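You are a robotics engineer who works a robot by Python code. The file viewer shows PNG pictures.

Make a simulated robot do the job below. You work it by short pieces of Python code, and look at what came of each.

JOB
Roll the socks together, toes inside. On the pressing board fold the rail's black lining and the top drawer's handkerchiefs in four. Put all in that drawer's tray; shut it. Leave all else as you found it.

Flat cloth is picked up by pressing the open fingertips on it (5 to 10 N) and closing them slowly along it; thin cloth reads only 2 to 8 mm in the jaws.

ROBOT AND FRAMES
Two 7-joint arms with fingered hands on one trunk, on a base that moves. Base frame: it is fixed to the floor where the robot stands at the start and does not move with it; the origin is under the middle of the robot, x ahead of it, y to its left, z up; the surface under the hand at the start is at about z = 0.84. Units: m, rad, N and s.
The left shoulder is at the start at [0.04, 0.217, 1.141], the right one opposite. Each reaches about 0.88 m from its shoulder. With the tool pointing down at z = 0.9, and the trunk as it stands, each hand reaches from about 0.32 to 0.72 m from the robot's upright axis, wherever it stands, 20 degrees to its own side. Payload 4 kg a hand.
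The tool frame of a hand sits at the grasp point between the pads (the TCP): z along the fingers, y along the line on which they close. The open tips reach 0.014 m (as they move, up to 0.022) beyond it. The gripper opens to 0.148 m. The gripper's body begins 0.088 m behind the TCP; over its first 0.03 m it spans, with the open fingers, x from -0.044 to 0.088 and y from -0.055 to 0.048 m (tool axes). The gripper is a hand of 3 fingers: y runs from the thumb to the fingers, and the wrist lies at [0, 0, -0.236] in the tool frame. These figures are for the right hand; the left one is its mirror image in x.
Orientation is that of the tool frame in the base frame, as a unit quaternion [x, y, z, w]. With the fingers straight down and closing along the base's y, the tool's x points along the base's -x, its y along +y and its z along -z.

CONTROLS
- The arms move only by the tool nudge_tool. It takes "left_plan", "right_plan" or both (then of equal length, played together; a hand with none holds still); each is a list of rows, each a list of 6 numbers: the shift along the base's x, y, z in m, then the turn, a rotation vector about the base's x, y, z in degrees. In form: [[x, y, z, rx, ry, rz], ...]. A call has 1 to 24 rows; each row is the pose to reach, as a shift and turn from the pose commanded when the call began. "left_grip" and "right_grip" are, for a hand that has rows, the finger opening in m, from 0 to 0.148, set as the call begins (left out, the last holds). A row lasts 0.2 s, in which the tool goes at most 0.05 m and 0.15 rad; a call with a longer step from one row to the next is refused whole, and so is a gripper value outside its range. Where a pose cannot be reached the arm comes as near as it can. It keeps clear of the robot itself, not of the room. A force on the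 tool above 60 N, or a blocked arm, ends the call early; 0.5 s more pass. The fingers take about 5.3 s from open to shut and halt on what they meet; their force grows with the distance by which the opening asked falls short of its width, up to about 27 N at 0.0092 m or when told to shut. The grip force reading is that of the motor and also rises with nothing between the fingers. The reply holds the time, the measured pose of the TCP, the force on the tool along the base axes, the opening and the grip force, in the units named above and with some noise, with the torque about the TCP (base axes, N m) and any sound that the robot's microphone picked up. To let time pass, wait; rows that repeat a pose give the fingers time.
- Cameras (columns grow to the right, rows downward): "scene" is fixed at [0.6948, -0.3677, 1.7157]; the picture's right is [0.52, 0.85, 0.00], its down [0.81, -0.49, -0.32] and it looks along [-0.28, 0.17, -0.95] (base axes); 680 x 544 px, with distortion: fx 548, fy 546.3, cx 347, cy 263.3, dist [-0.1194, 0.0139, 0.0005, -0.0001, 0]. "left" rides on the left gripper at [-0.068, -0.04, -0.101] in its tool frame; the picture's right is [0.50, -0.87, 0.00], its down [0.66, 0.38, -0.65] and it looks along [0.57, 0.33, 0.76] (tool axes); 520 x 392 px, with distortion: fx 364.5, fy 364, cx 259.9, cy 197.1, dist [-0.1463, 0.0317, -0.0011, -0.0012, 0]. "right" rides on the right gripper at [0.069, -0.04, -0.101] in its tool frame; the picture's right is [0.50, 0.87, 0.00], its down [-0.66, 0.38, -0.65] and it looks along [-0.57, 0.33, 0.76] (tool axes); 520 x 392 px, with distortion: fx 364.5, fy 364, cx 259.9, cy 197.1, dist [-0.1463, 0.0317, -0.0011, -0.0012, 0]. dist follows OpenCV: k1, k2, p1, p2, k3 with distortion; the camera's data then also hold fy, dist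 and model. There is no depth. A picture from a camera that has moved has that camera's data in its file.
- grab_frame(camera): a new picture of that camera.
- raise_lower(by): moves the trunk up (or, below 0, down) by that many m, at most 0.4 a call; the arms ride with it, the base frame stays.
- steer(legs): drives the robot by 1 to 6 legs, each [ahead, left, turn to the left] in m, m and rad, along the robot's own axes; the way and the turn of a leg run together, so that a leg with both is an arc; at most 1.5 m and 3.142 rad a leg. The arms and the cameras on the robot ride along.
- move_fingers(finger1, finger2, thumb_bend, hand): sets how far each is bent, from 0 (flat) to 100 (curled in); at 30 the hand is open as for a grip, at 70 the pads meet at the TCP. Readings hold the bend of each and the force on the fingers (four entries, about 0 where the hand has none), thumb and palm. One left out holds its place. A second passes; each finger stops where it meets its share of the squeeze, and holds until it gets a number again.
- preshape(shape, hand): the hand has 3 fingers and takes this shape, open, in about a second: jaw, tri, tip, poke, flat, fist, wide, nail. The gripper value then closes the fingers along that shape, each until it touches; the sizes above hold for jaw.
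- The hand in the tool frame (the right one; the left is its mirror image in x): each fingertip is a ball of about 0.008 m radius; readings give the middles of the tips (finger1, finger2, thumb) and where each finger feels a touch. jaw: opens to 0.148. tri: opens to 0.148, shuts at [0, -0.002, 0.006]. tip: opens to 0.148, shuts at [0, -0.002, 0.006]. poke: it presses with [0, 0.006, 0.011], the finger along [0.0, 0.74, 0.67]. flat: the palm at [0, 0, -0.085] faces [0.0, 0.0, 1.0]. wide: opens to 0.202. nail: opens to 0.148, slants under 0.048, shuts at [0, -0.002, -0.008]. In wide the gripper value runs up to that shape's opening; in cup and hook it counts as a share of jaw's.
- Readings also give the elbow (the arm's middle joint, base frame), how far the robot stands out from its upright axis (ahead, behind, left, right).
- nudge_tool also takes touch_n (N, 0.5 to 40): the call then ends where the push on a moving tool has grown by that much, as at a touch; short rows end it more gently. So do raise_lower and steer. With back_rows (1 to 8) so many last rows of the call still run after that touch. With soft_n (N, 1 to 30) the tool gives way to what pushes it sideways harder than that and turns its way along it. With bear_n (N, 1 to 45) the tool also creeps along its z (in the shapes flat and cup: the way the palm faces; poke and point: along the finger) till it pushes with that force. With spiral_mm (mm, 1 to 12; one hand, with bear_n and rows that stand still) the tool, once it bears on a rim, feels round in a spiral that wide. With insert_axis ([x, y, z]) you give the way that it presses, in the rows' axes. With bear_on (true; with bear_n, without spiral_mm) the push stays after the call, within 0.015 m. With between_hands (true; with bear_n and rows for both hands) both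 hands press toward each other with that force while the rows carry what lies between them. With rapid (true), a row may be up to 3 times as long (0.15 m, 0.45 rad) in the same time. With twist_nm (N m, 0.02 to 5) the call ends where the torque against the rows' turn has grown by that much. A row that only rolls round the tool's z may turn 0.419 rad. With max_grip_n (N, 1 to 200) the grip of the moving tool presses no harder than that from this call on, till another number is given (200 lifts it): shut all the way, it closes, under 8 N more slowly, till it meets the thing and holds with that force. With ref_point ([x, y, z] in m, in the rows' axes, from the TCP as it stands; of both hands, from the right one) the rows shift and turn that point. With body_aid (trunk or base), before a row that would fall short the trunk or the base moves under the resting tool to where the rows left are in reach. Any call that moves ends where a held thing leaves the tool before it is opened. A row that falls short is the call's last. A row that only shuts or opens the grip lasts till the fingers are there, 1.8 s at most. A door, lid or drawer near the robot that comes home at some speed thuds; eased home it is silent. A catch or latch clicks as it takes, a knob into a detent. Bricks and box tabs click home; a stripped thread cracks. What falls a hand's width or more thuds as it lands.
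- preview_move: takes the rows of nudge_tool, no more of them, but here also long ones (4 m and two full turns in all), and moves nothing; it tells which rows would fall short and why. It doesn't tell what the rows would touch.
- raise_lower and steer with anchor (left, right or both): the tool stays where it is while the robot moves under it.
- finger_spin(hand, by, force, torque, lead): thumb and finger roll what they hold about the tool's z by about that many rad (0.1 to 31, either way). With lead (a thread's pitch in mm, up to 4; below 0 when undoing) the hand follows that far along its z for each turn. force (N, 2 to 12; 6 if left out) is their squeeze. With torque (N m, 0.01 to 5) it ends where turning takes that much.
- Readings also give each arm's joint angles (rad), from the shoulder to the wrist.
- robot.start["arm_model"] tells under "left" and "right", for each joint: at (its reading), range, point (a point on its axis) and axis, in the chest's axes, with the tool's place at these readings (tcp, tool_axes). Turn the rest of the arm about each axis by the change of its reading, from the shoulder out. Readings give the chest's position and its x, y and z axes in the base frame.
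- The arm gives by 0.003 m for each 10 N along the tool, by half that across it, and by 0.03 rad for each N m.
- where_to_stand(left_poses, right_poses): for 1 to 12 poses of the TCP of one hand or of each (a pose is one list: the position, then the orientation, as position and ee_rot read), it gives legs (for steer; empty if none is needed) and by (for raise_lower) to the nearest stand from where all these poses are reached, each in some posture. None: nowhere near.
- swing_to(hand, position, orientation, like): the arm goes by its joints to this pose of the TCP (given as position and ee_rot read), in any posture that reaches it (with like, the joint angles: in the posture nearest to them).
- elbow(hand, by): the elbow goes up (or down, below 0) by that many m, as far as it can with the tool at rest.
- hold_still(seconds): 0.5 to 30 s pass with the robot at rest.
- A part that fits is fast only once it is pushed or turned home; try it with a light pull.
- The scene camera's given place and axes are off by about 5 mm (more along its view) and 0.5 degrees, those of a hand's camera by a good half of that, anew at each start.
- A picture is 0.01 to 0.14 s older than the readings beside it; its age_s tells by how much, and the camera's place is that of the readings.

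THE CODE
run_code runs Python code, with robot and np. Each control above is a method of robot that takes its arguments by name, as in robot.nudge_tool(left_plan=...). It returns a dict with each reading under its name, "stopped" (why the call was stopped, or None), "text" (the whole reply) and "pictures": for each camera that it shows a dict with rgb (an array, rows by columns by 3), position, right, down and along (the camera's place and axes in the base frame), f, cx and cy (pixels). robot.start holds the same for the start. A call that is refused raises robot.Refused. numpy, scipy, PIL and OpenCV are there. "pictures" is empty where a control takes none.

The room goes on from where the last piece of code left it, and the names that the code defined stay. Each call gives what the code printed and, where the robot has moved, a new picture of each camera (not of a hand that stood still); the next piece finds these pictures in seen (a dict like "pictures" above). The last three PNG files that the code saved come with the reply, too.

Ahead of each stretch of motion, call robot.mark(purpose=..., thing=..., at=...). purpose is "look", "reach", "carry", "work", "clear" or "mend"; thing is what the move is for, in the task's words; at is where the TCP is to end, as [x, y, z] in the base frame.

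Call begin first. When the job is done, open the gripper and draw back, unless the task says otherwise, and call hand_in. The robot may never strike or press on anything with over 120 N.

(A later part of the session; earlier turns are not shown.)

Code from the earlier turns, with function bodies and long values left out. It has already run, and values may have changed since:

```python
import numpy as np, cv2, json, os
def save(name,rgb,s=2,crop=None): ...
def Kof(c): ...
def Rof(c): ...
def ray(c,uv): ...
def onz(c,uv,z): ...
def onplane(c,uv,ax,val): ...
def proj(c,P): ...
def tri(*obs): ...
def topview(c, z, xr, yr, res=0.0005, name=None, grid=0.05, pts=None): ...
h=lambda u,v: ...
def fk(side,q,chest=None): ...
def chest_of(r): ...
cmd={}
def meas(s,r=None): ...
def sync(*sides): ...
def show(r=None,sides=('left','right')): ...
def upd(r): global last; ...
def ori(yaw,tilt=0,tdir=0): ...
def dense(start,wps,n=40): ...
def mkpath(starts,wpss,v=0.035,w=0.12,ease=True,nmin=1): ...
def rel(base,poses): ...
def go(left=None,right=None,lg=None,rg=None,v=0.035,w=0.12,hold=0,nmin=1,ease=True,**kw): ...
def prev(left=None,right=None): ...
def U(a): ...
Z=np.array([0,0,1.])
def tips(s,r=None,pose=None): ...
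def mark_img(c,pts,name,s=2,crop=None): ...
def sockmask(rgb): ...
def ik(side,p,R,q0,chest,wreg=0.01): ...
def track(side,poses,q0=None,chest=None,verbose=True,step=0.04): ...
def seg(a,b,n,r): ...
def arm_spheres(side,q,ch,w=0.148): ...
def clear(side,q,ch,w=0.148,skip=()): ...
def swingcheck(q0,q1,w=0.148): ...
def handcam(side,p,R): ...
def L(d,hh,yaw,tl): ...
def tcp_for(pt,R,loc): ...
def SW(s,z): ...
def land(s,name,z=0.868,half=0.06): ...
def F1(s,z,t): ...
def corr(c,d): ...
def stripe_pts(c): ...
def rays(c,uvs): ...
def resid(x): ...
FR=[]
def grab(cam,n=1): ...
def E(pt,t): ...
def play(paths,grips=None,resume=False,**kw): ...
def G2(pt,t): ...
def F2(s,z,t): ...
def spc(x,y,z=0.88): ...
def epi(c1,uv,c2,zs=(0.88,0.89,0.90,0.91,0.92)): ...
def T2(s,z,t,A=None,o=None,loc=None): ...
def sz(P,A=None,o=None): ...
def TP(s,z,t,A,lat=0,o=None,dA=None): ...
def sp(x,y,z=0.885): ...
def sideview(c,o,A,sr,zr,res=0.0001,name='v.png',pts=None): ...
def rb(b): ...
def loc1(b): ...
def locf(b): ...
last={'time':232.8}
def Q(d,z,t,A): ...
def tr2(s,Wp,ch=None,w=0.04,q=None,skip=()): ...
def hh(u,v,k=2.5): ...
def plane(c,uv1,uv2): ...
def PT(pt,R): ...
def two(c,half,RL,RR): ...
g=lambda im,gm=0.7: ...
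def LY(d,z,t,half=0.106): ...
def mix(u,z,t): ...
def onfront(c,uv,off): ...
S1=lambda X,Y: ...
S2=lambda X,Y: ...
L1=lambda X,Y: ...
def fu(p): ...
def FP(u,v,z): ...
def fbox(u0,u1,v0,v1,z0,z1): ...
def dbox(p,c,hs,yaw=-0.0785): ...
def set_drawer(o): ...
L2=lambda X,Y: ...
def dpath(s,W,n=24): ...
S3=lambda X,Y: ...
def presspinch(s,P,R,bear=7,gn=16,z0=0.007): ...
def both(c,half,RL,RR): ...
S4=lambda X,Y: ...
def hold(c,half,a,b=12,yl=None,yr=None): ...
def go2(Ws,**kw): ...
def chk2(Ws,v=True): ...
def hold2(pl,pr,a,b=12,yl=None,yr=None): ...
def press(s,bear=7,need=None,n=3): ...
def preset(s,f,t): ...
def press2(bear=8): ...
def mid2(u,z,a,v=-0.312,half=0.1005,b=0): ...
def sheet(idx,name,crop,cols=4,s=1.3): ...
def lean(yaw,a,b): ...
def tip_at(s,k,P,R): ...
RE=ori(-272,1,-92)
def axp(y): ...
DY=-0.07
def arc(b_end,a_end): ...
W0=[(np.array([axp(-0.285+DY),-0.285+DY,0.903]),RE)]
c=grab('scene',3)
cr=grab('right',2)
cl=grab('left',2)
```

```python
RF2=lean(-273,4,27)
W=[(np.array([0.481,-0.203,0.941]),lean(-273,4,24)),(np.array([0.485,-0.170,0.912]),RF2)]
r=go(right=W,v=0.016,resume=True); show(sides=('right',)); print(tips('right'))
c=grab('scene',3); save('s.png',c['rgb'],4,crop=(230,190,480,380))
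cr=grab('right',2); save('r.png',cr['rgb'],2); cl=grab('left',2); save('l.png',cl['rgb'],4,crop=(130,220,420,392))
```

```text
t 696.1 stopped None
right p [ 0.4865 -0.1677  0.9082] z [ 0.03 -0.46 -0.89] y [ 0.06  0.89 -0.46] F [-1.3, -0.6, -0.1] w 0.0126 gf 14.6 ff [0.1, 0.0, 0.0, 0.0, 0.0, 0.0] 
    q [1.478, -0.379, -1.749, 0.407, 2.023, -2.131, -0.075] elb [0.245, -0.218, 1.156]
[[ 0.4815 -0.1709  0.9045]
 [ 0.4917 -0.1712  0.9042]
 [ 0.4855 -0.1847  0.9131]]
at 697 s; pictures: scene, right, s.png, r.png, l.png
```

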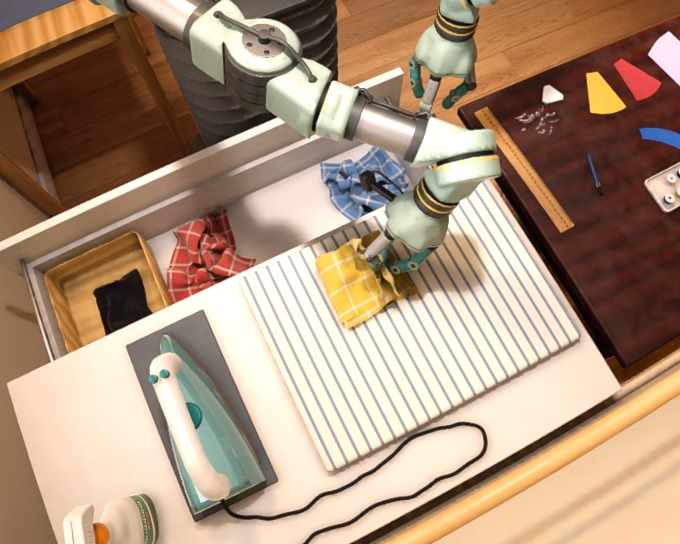

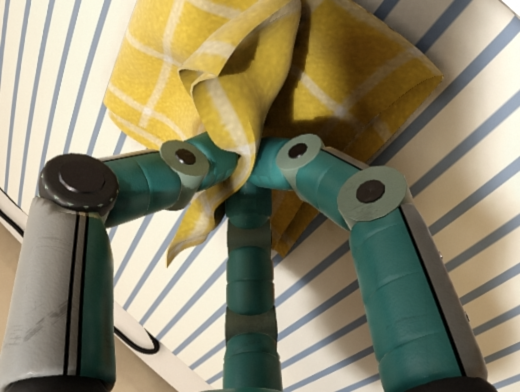

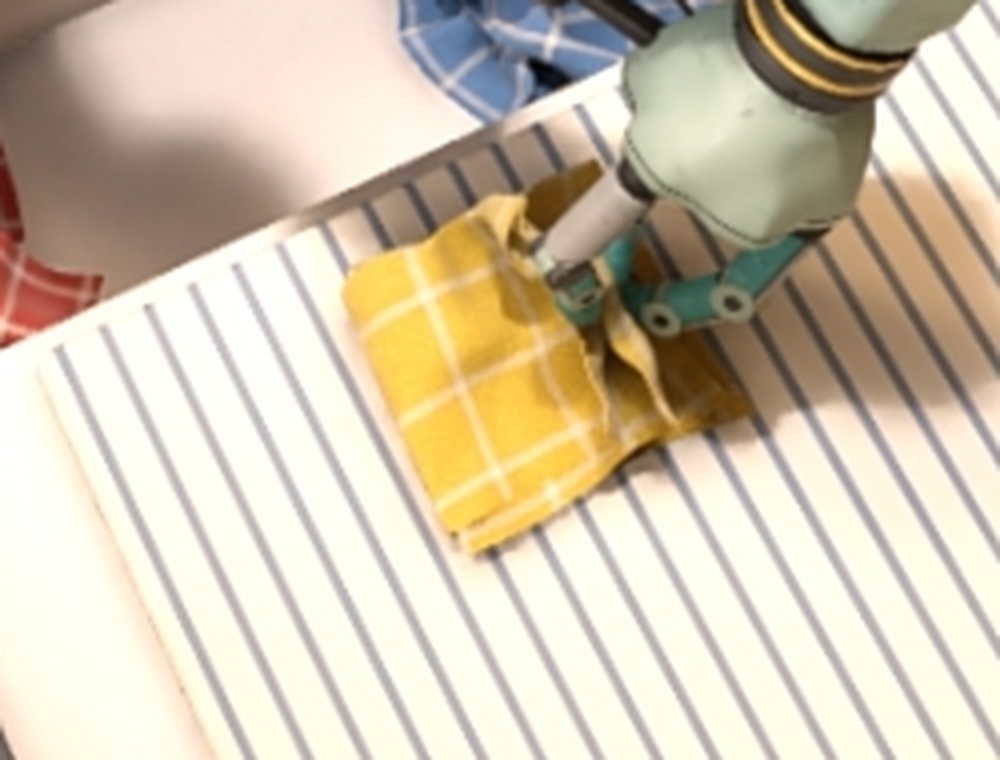

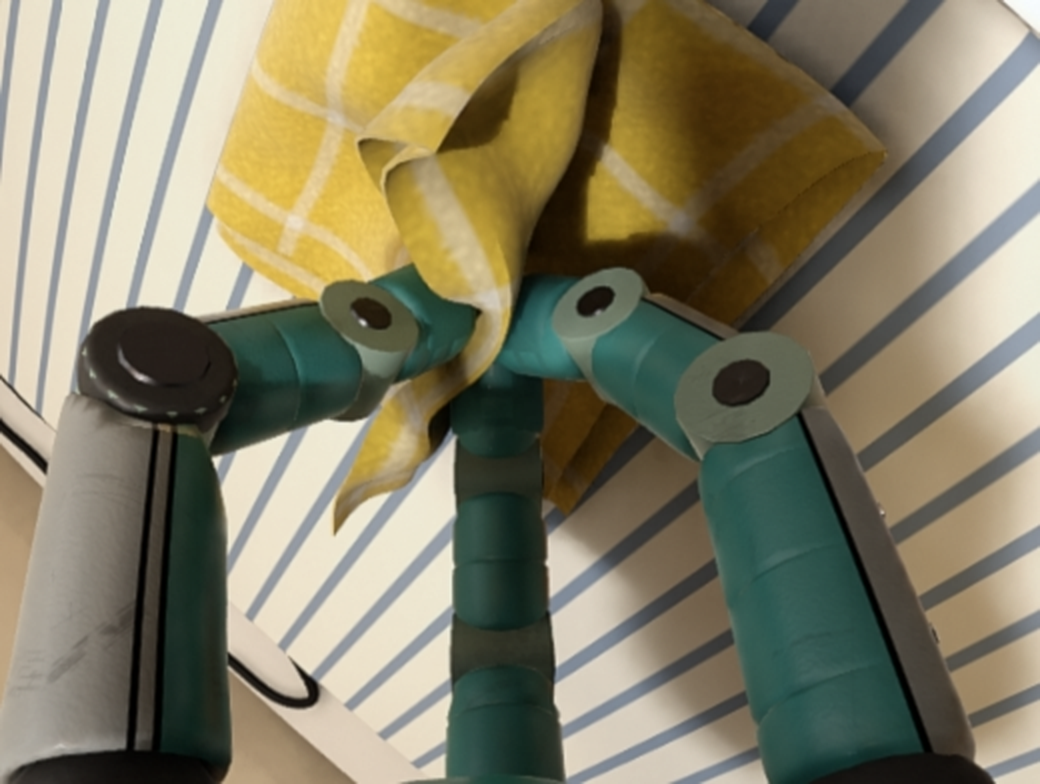

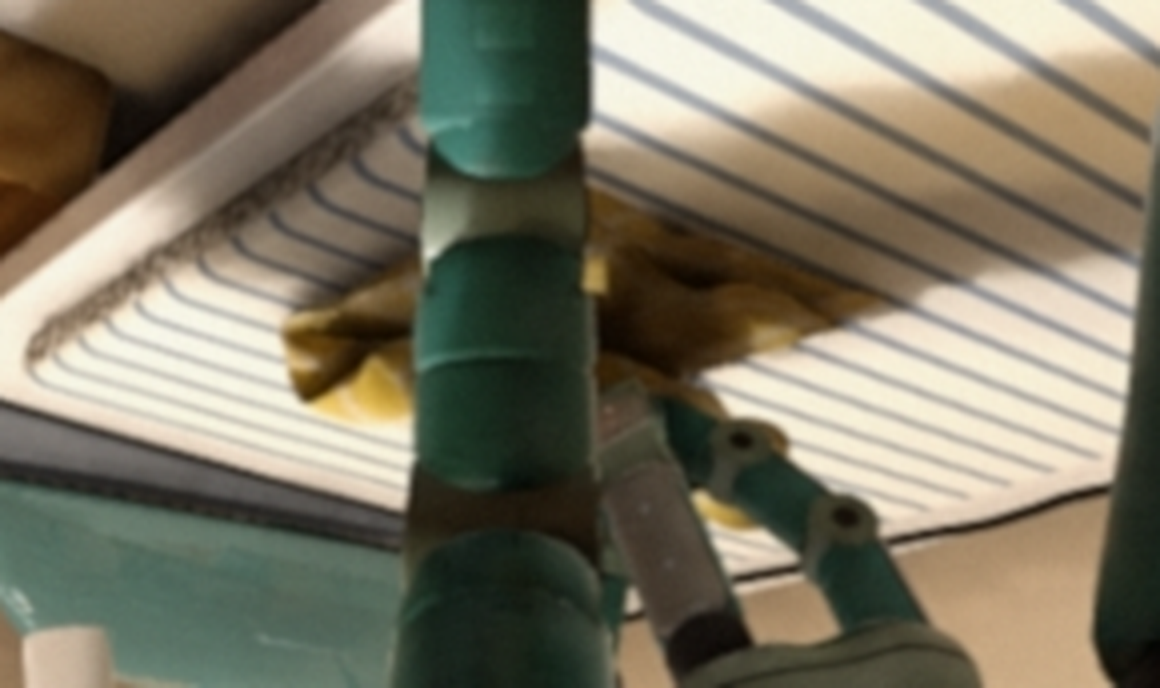

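```python
topview(c,0.872,(0.38,0.60),(-0.32,-0.08),0.00025,'t.png',grid=0.02,pts=tips('right'))
topview(cr,0.872,(0.38,0.60),(-0.32,-0.08),0.00025,'t2.png',grid=0.02,pts=tips('right'))
```

```text
at 697 s; pictures: t.png, t2.png
```

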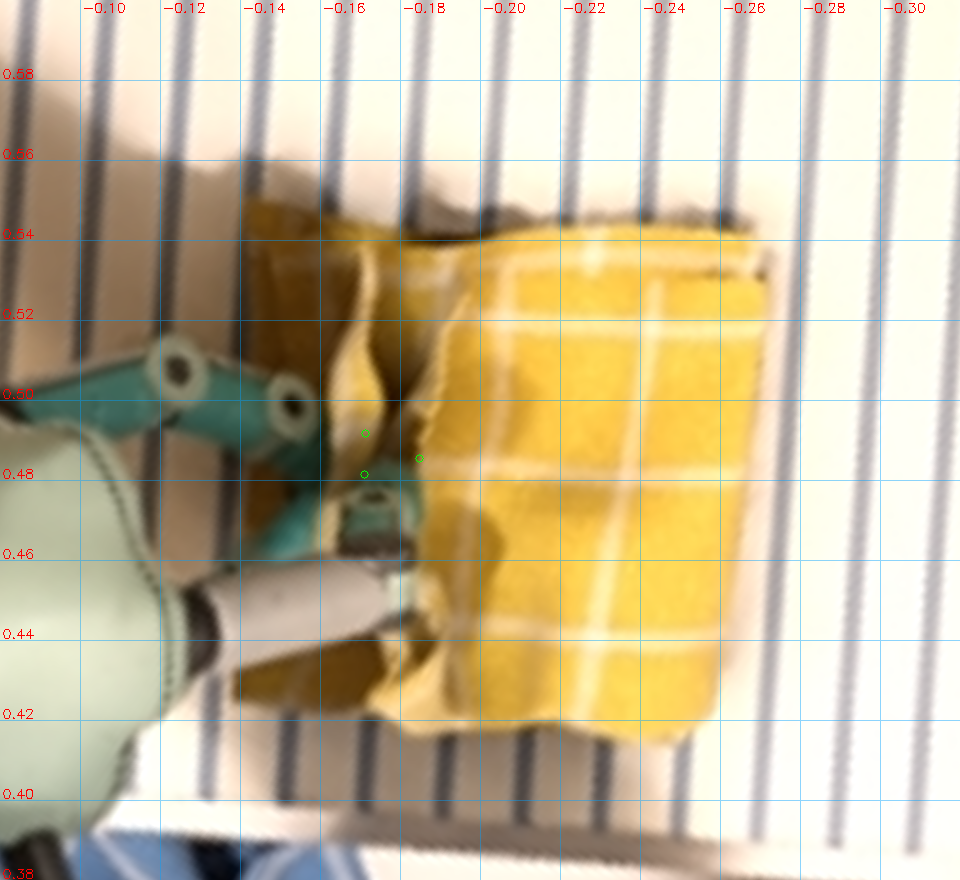

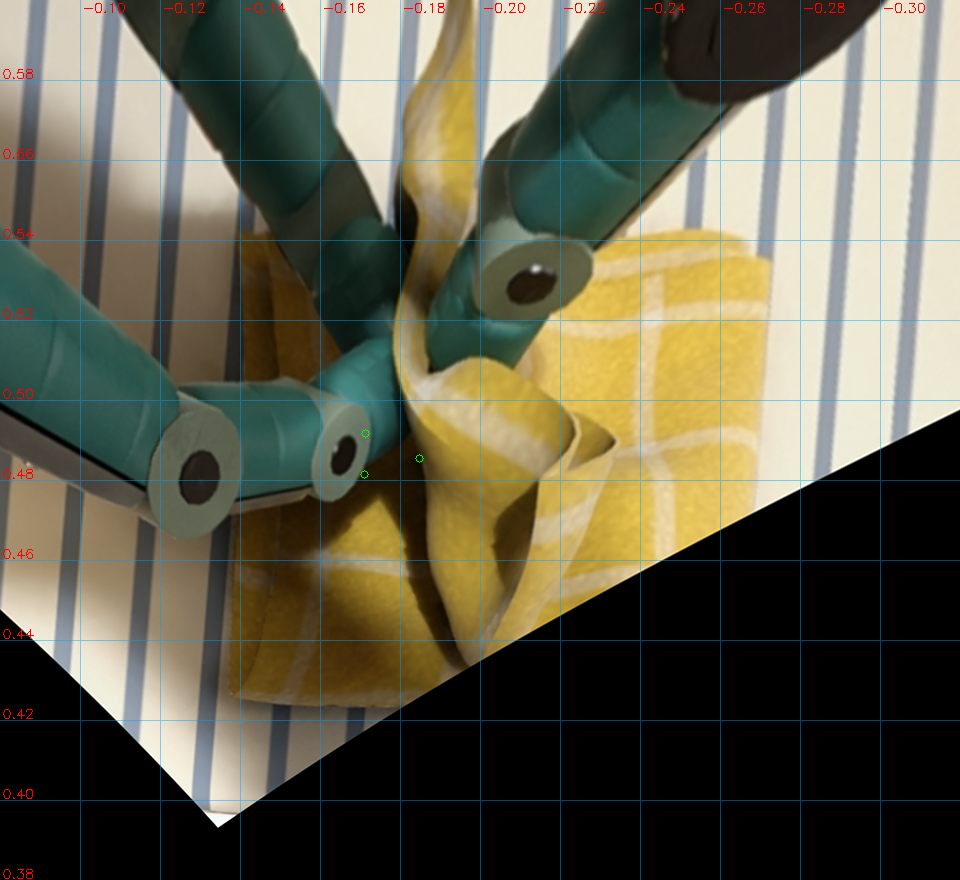

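```python
Pd=np.array([0.487,-0.160,0.887]); Rd=lean(-273,6,22)
Wc=[(np.array([0.488,-0.140,0.893]),lean(-273,8,12)),(np.array([0.488,-0.118,0.905]),lean(-273,9,3)),(np.array([0.482,-0.118,0.935]),lean(-273,8,0))]
print(prev(right=[(Pd,Rd)]+Wc)['text'][:50])
r=go(right=[(Pd,Rd)],v=0.010,resume=True); print(r['right_position'],r['right_ft_force'])
robot.mark(purpose='clear',thing='yellow handkerchief',at=list(map(float,Wc[-1][0])))
r=go(right=[cmd['right']],rg=0.030,hold=1,resume=True); print(r['right_width'],r['right_ft_force'])
c=grab('scene',2); save('s0.png',c['rgb'],5,crop=(290,210,460,350)); cr=grab('right',2); save('r0.png',cr['rgb'],2)
```

```text
every row is in reach
right fingertips at the last pose, as now bent (base frame): [[0.477, -0.118, 0.927], [0.487, -0.118, 0.927], [0.481, -0.134, 0.928]]
every row is in reach
right fingertips at the last
[0.4867, -0.1584, 0.8832] [-0.3, -1.3, 0.6]
0.0299 [-0.2, -1.6, 0.7]
at 700 s; pictures: scene, right, s0.png, r0.png
```

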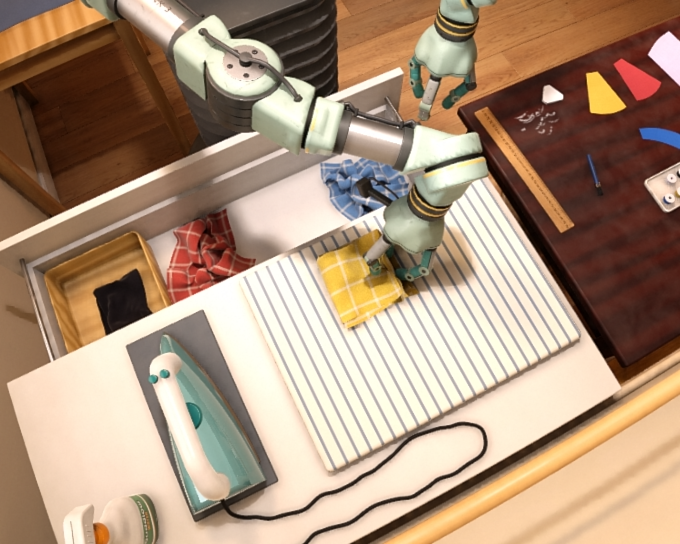

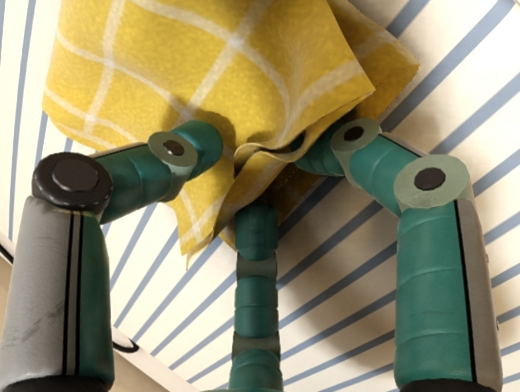

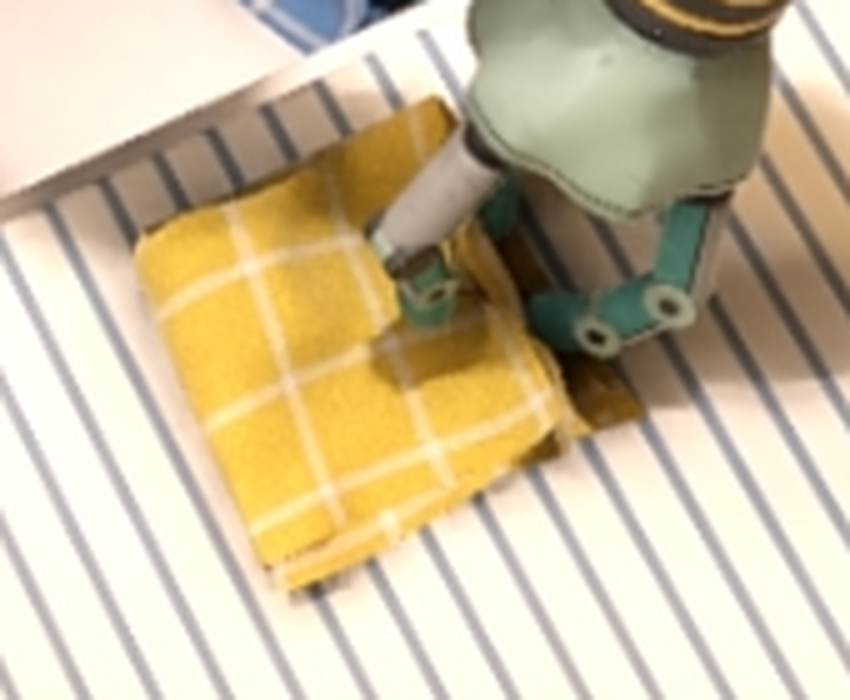

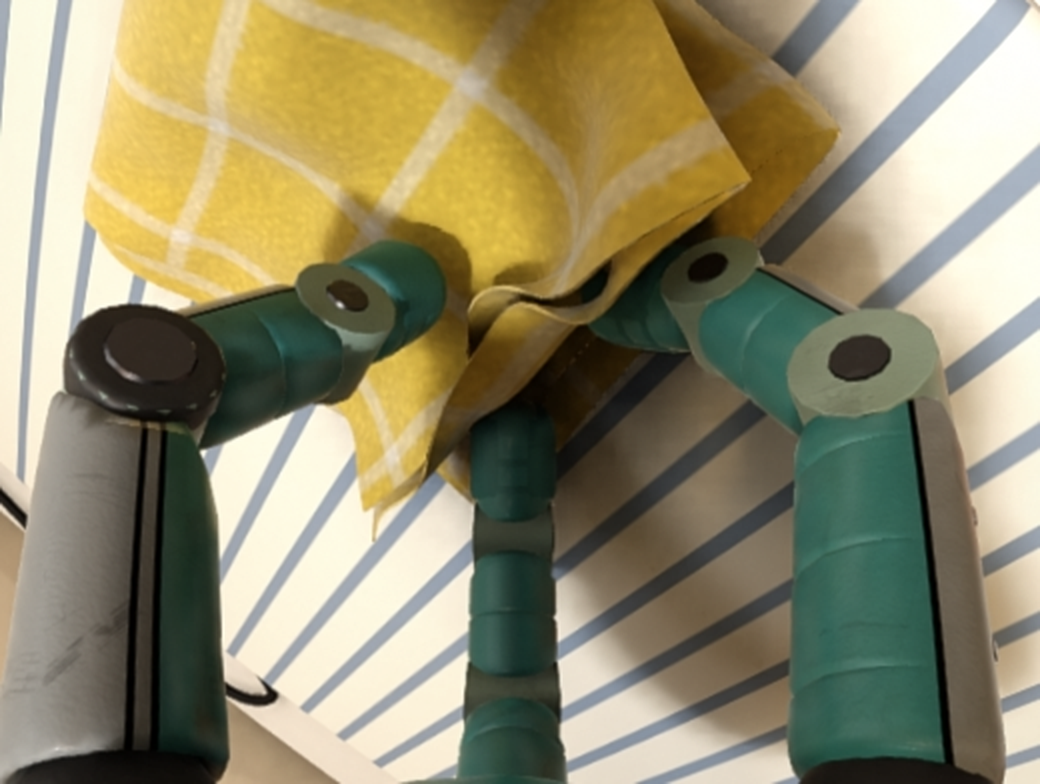

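```python
Wc=[(np.array([0.488,-0.137,0.888]),lean(-273,8,14)),(np.array([0.488,-0.112,0.893]),lean(-273,10,4)),(np.array([0.478,-0.112,0.93]),lean(-273,8,0))]
print(prev(right=Wc)['text'][:30])
r=go(right=Wc,v=0.014,resume=True); show(sides=('right',))
c=grab('scene',3); save('s0.png',c['rgb'],5,crop=(290,210,460,350)); cr=grab('right',2); save('r0.png',cr['rgb'],2)
topview(c,0.872,(0.38,0.60),(-0.32,-0.08),0.00025,'t.png',grid=0.02,pts=tips('right'))
cl=grab('left',2)
```

```text
every row is in reach
right fingertips at the last pose, as now bent (base frame): [[0.459, -0.099, 0.919], [0.499, -0.101, 0.923], [0.477, -0.134, 0.92]]
every row is in reach
right fi
t 702.9 stopped None
right p [ 0.4774 -0.1112  0.9266] z [ 0.13 -0.01 -0.99] y [ 0.05  1.   -0.01] F [0.3, -1.2, 0.6] w 0.0302 gf 0.0 ff [0.1, 0.1, 0.0, 0.0, 0.0, 0.0] 
    q [1.524, -0.058, -1.604, 1.054, 1.962, -1.759, 0.068] elb [0.272, -0.332, 1.178]
at 703 s; pictures: scene, right, s0.png, r0.png, t.png
```

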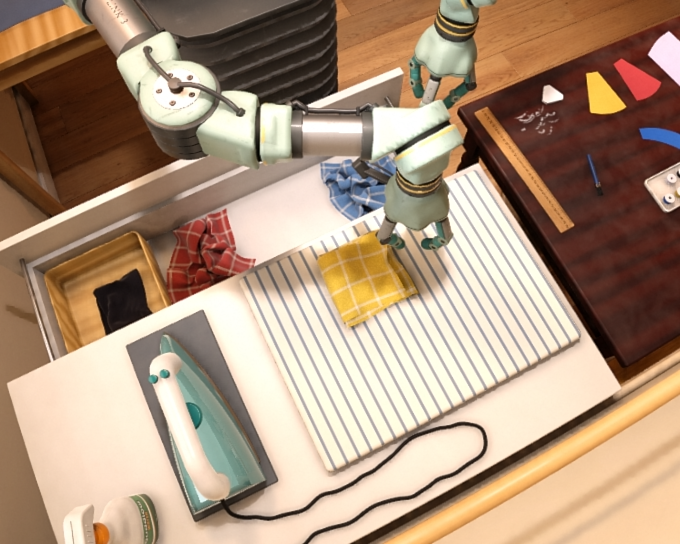

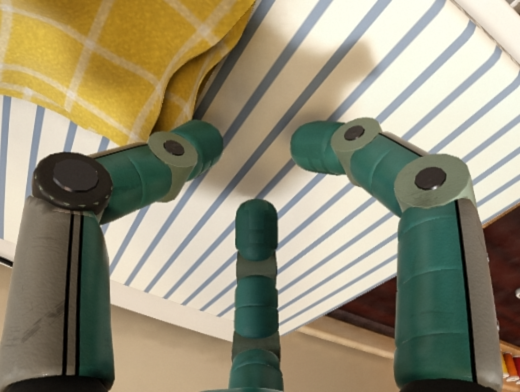

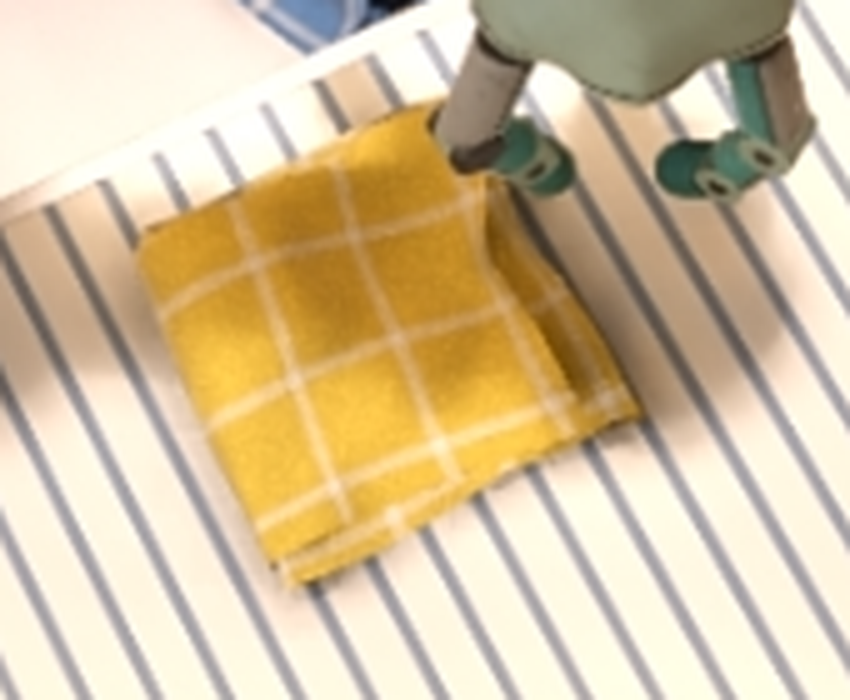

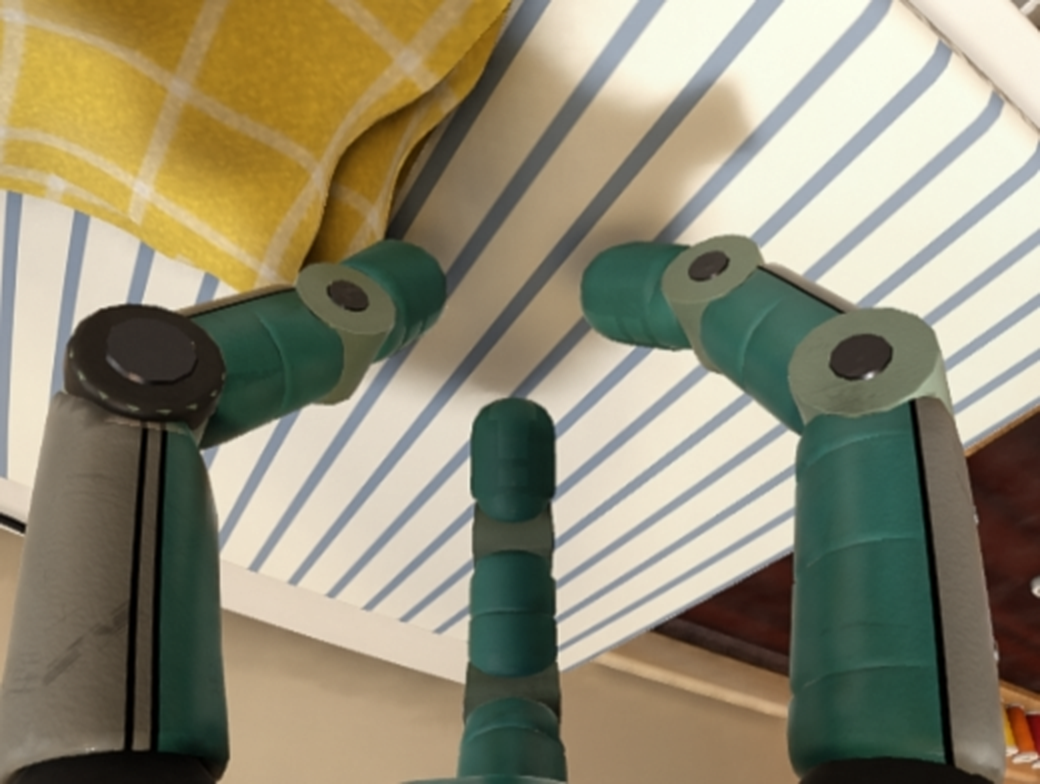

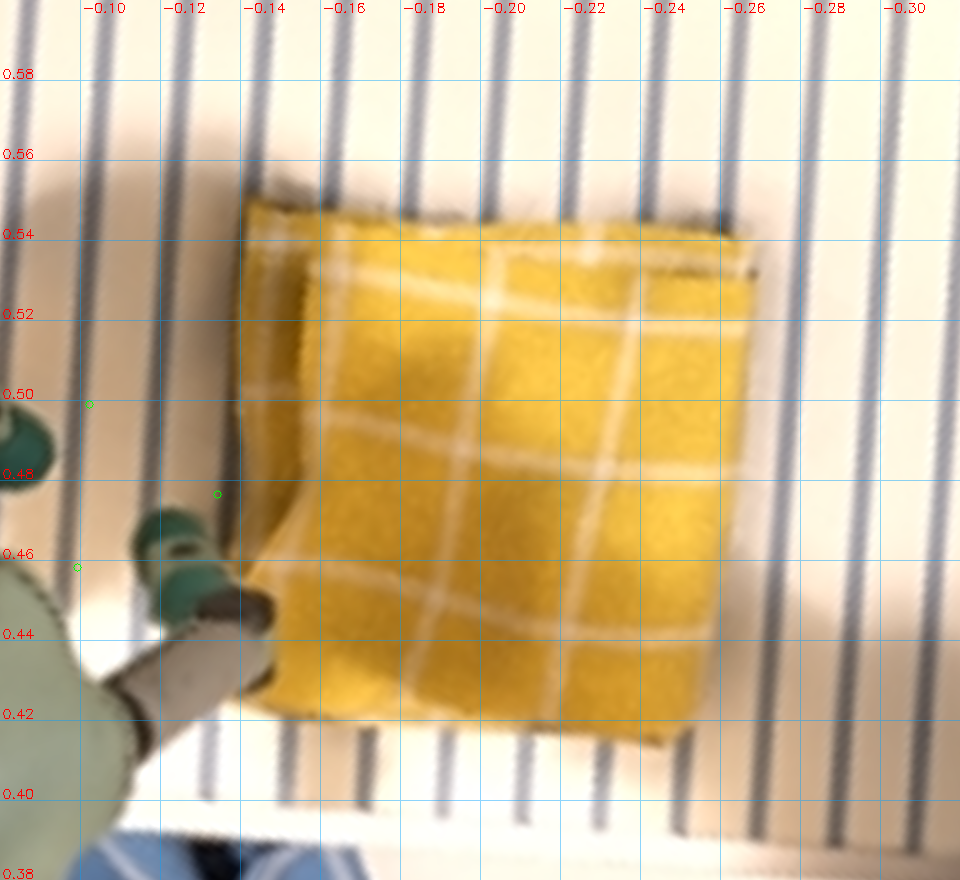

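```python
RG=ori(-274,1,-94); PG=np.array([0.479,-0.240,0.877])
robot.mark(purpose='reach',thing='yellow handkerchief',at=list(map(float,PG)))
r=go(right=[(np.array([0.478,-0.19,0.925]),lean(-274,3,0)),(PG+Z*0.028,RG)],v=0.03,resume=True)
preset('right',67,52)
r=go(right=[(PG+Z*0.005,RG)],v=0.012,touch_n=5,resume=True)
r=press('right',7); print(r['right_position'],r['right_ft_force'],tips('right').round(4).tolist())
c1=land('right','r0.png',0.87,0.06)
r=go(right=[cmd['right']],rg=0,hold=5,bear_n=7,max_grip_n=14)
print('shut',r['right_position'],r['right_ft_force'],r['right_width'],r['right_grasp_force'],r['right_finger forces'])
c=grab('scene',3); save('s.png',c['rgb'],5,crop=(270,200,450,350))
cr=grab('right',2); save('r.png',cr['rgb'],2)
```

```text
right [67.0, 67.0, 52.0] [[0.0121, 0.0064, 0.0058], [-0.013, 0.0071, 0.0058], [-0.0001, -0.04, 0.0062]]
[0.4787, -0.2384, 0.8778] [-0.1, -0.6, 5.0] [[0.467, -0.2316, 0.8732], [0.491, -0.233, 0.8732], [0.4757, -0.2791, 0.8705]]
shut [0.4789, -0.2394, 0.8776] [-1.3, -2.1, 7.5] 0.0072 14.2 [0.1, 0.1, 0.0, 0.0, 0.1, 0.1]
at 711 s; pictures: scene, right, r0.png, s.png, r.png
```

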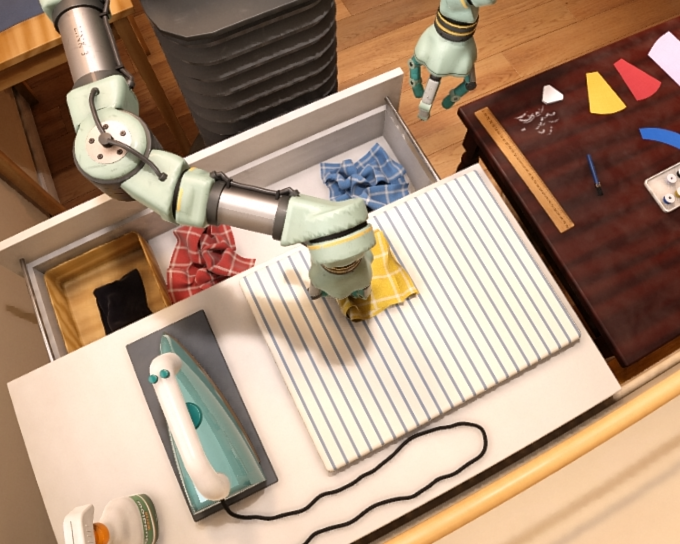

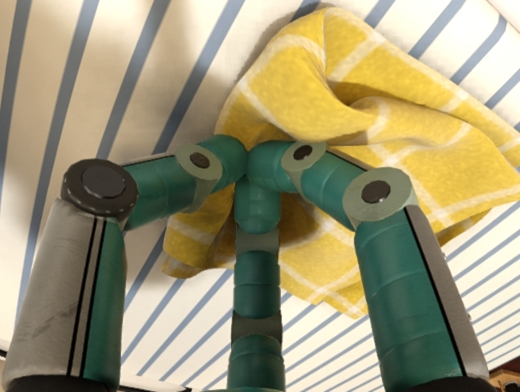

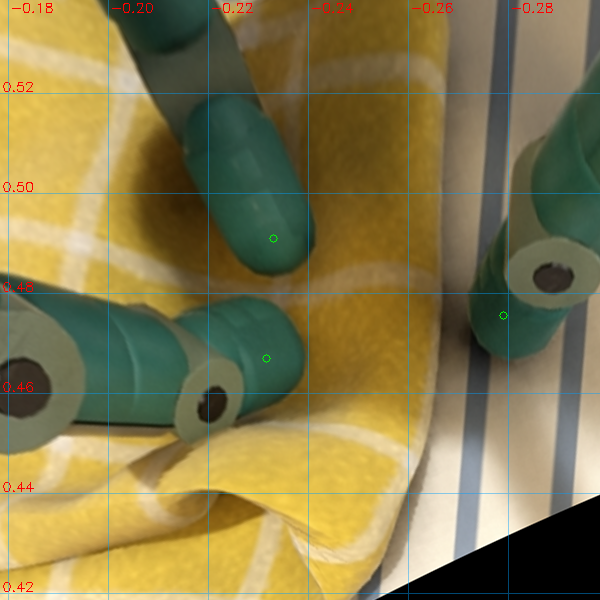

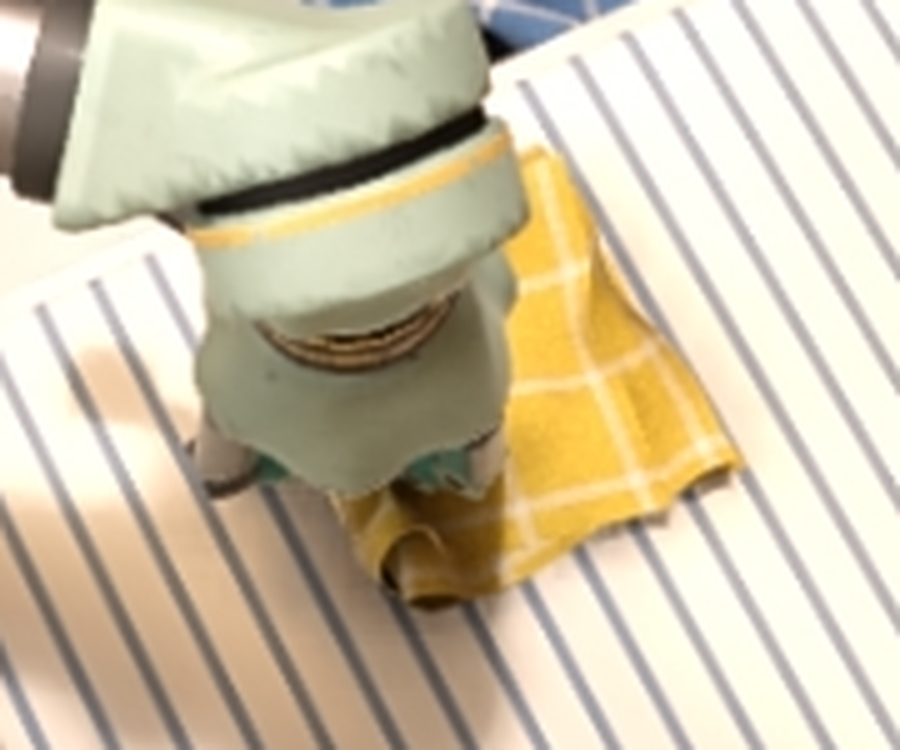

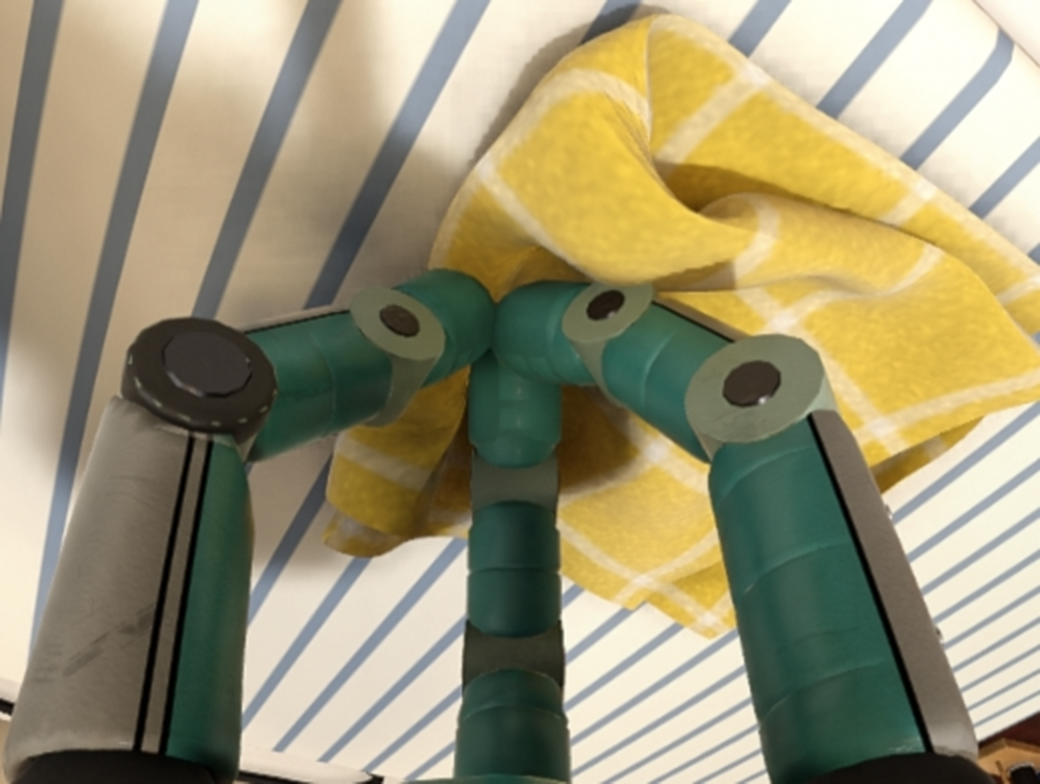

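```python
cr=land('right','r0.png',0.868,0.08); cl=grab('left',3); save('l.png',cl['rgb'],5,crop=(170,240,370,392))
save('r.png',cr['rgb'],5,crop=(150,70,350,270)); print(tips('right').round(4),last['right_fingertips'])
```

```text
[[ 0.474  -0.2378  0.874 ]
 [ 0.4838 -0.2366  0.873 ]
 [ 0.4789 -0.2519  0.8722]] [[0.005, 0.0012, 0.0036], [-0.0047, 0.003, 0.0047], [-0.0009, -0.0126, 0.0051]]
at 711 s; pictures: r0.png, l.png, r.png
```

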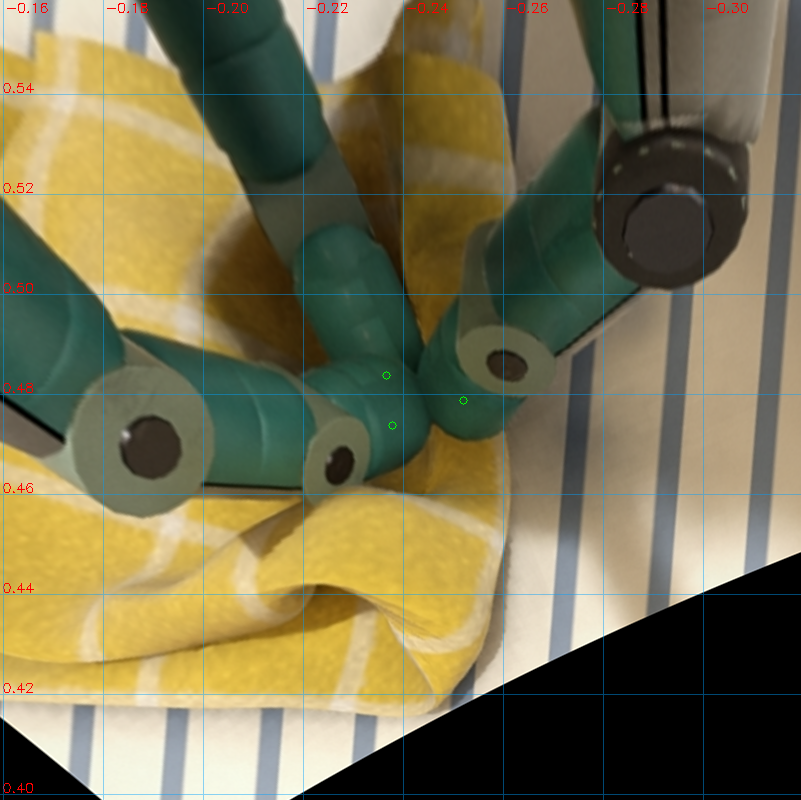

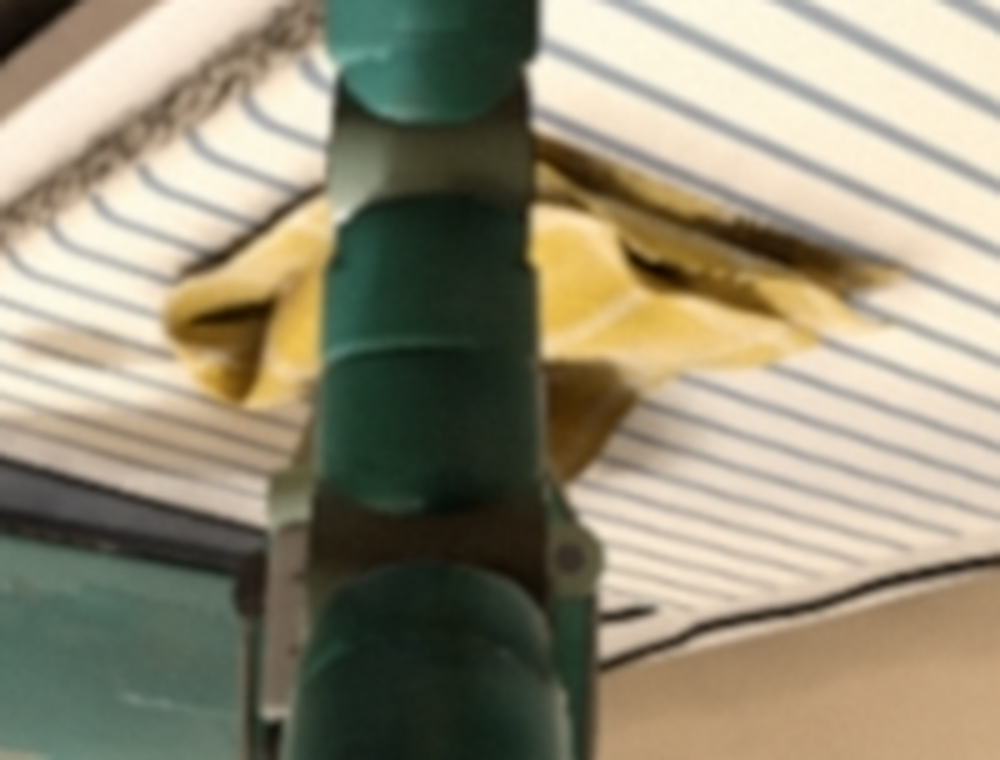

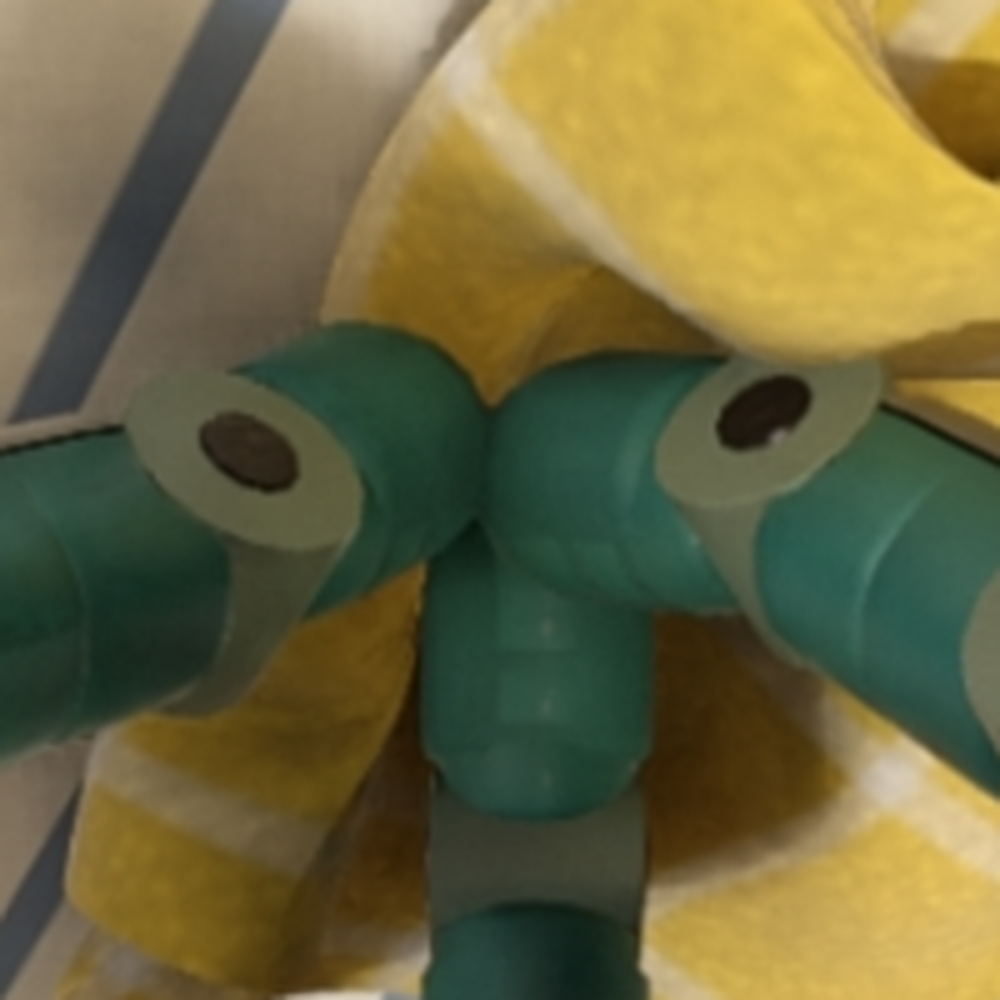

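```python
print([(i,FR[i][0],round(FR[i][1])) for i in range(135,162)])
idx=[i for i in range(136,158) if FR[i][0]!='scene'][:12]
sheet(idx,'a.png',None,3,1.1)
```

```text
[(135, 'scene', 392), (136, 'left', 392), (137, 'right', 406), (138, 'scene', 406), (139, 'right', 408), (140, 'right', 413), (141, 'right', 414), (142, 'scene', 414), (143, 'left', 414), (144, 'right', 419), (145, 'scene', 419), (146, 'left', 419), (147, 'right', 425), (148, 'scene', 425), (149, 'left', 425), (150, 'right', 428), (151, 'scene', 428), (152, 'right', 432), (153, 'right', 434), (154, 'scene', 434), (155, 'right', 438), (156, 'right', 442), (157, 'right', 444), (158, 'scene', 444), (159, 'right', 450), (160, 'right', 454), (161, 'right', 460)]
at 711 s; pictures: a.png
```

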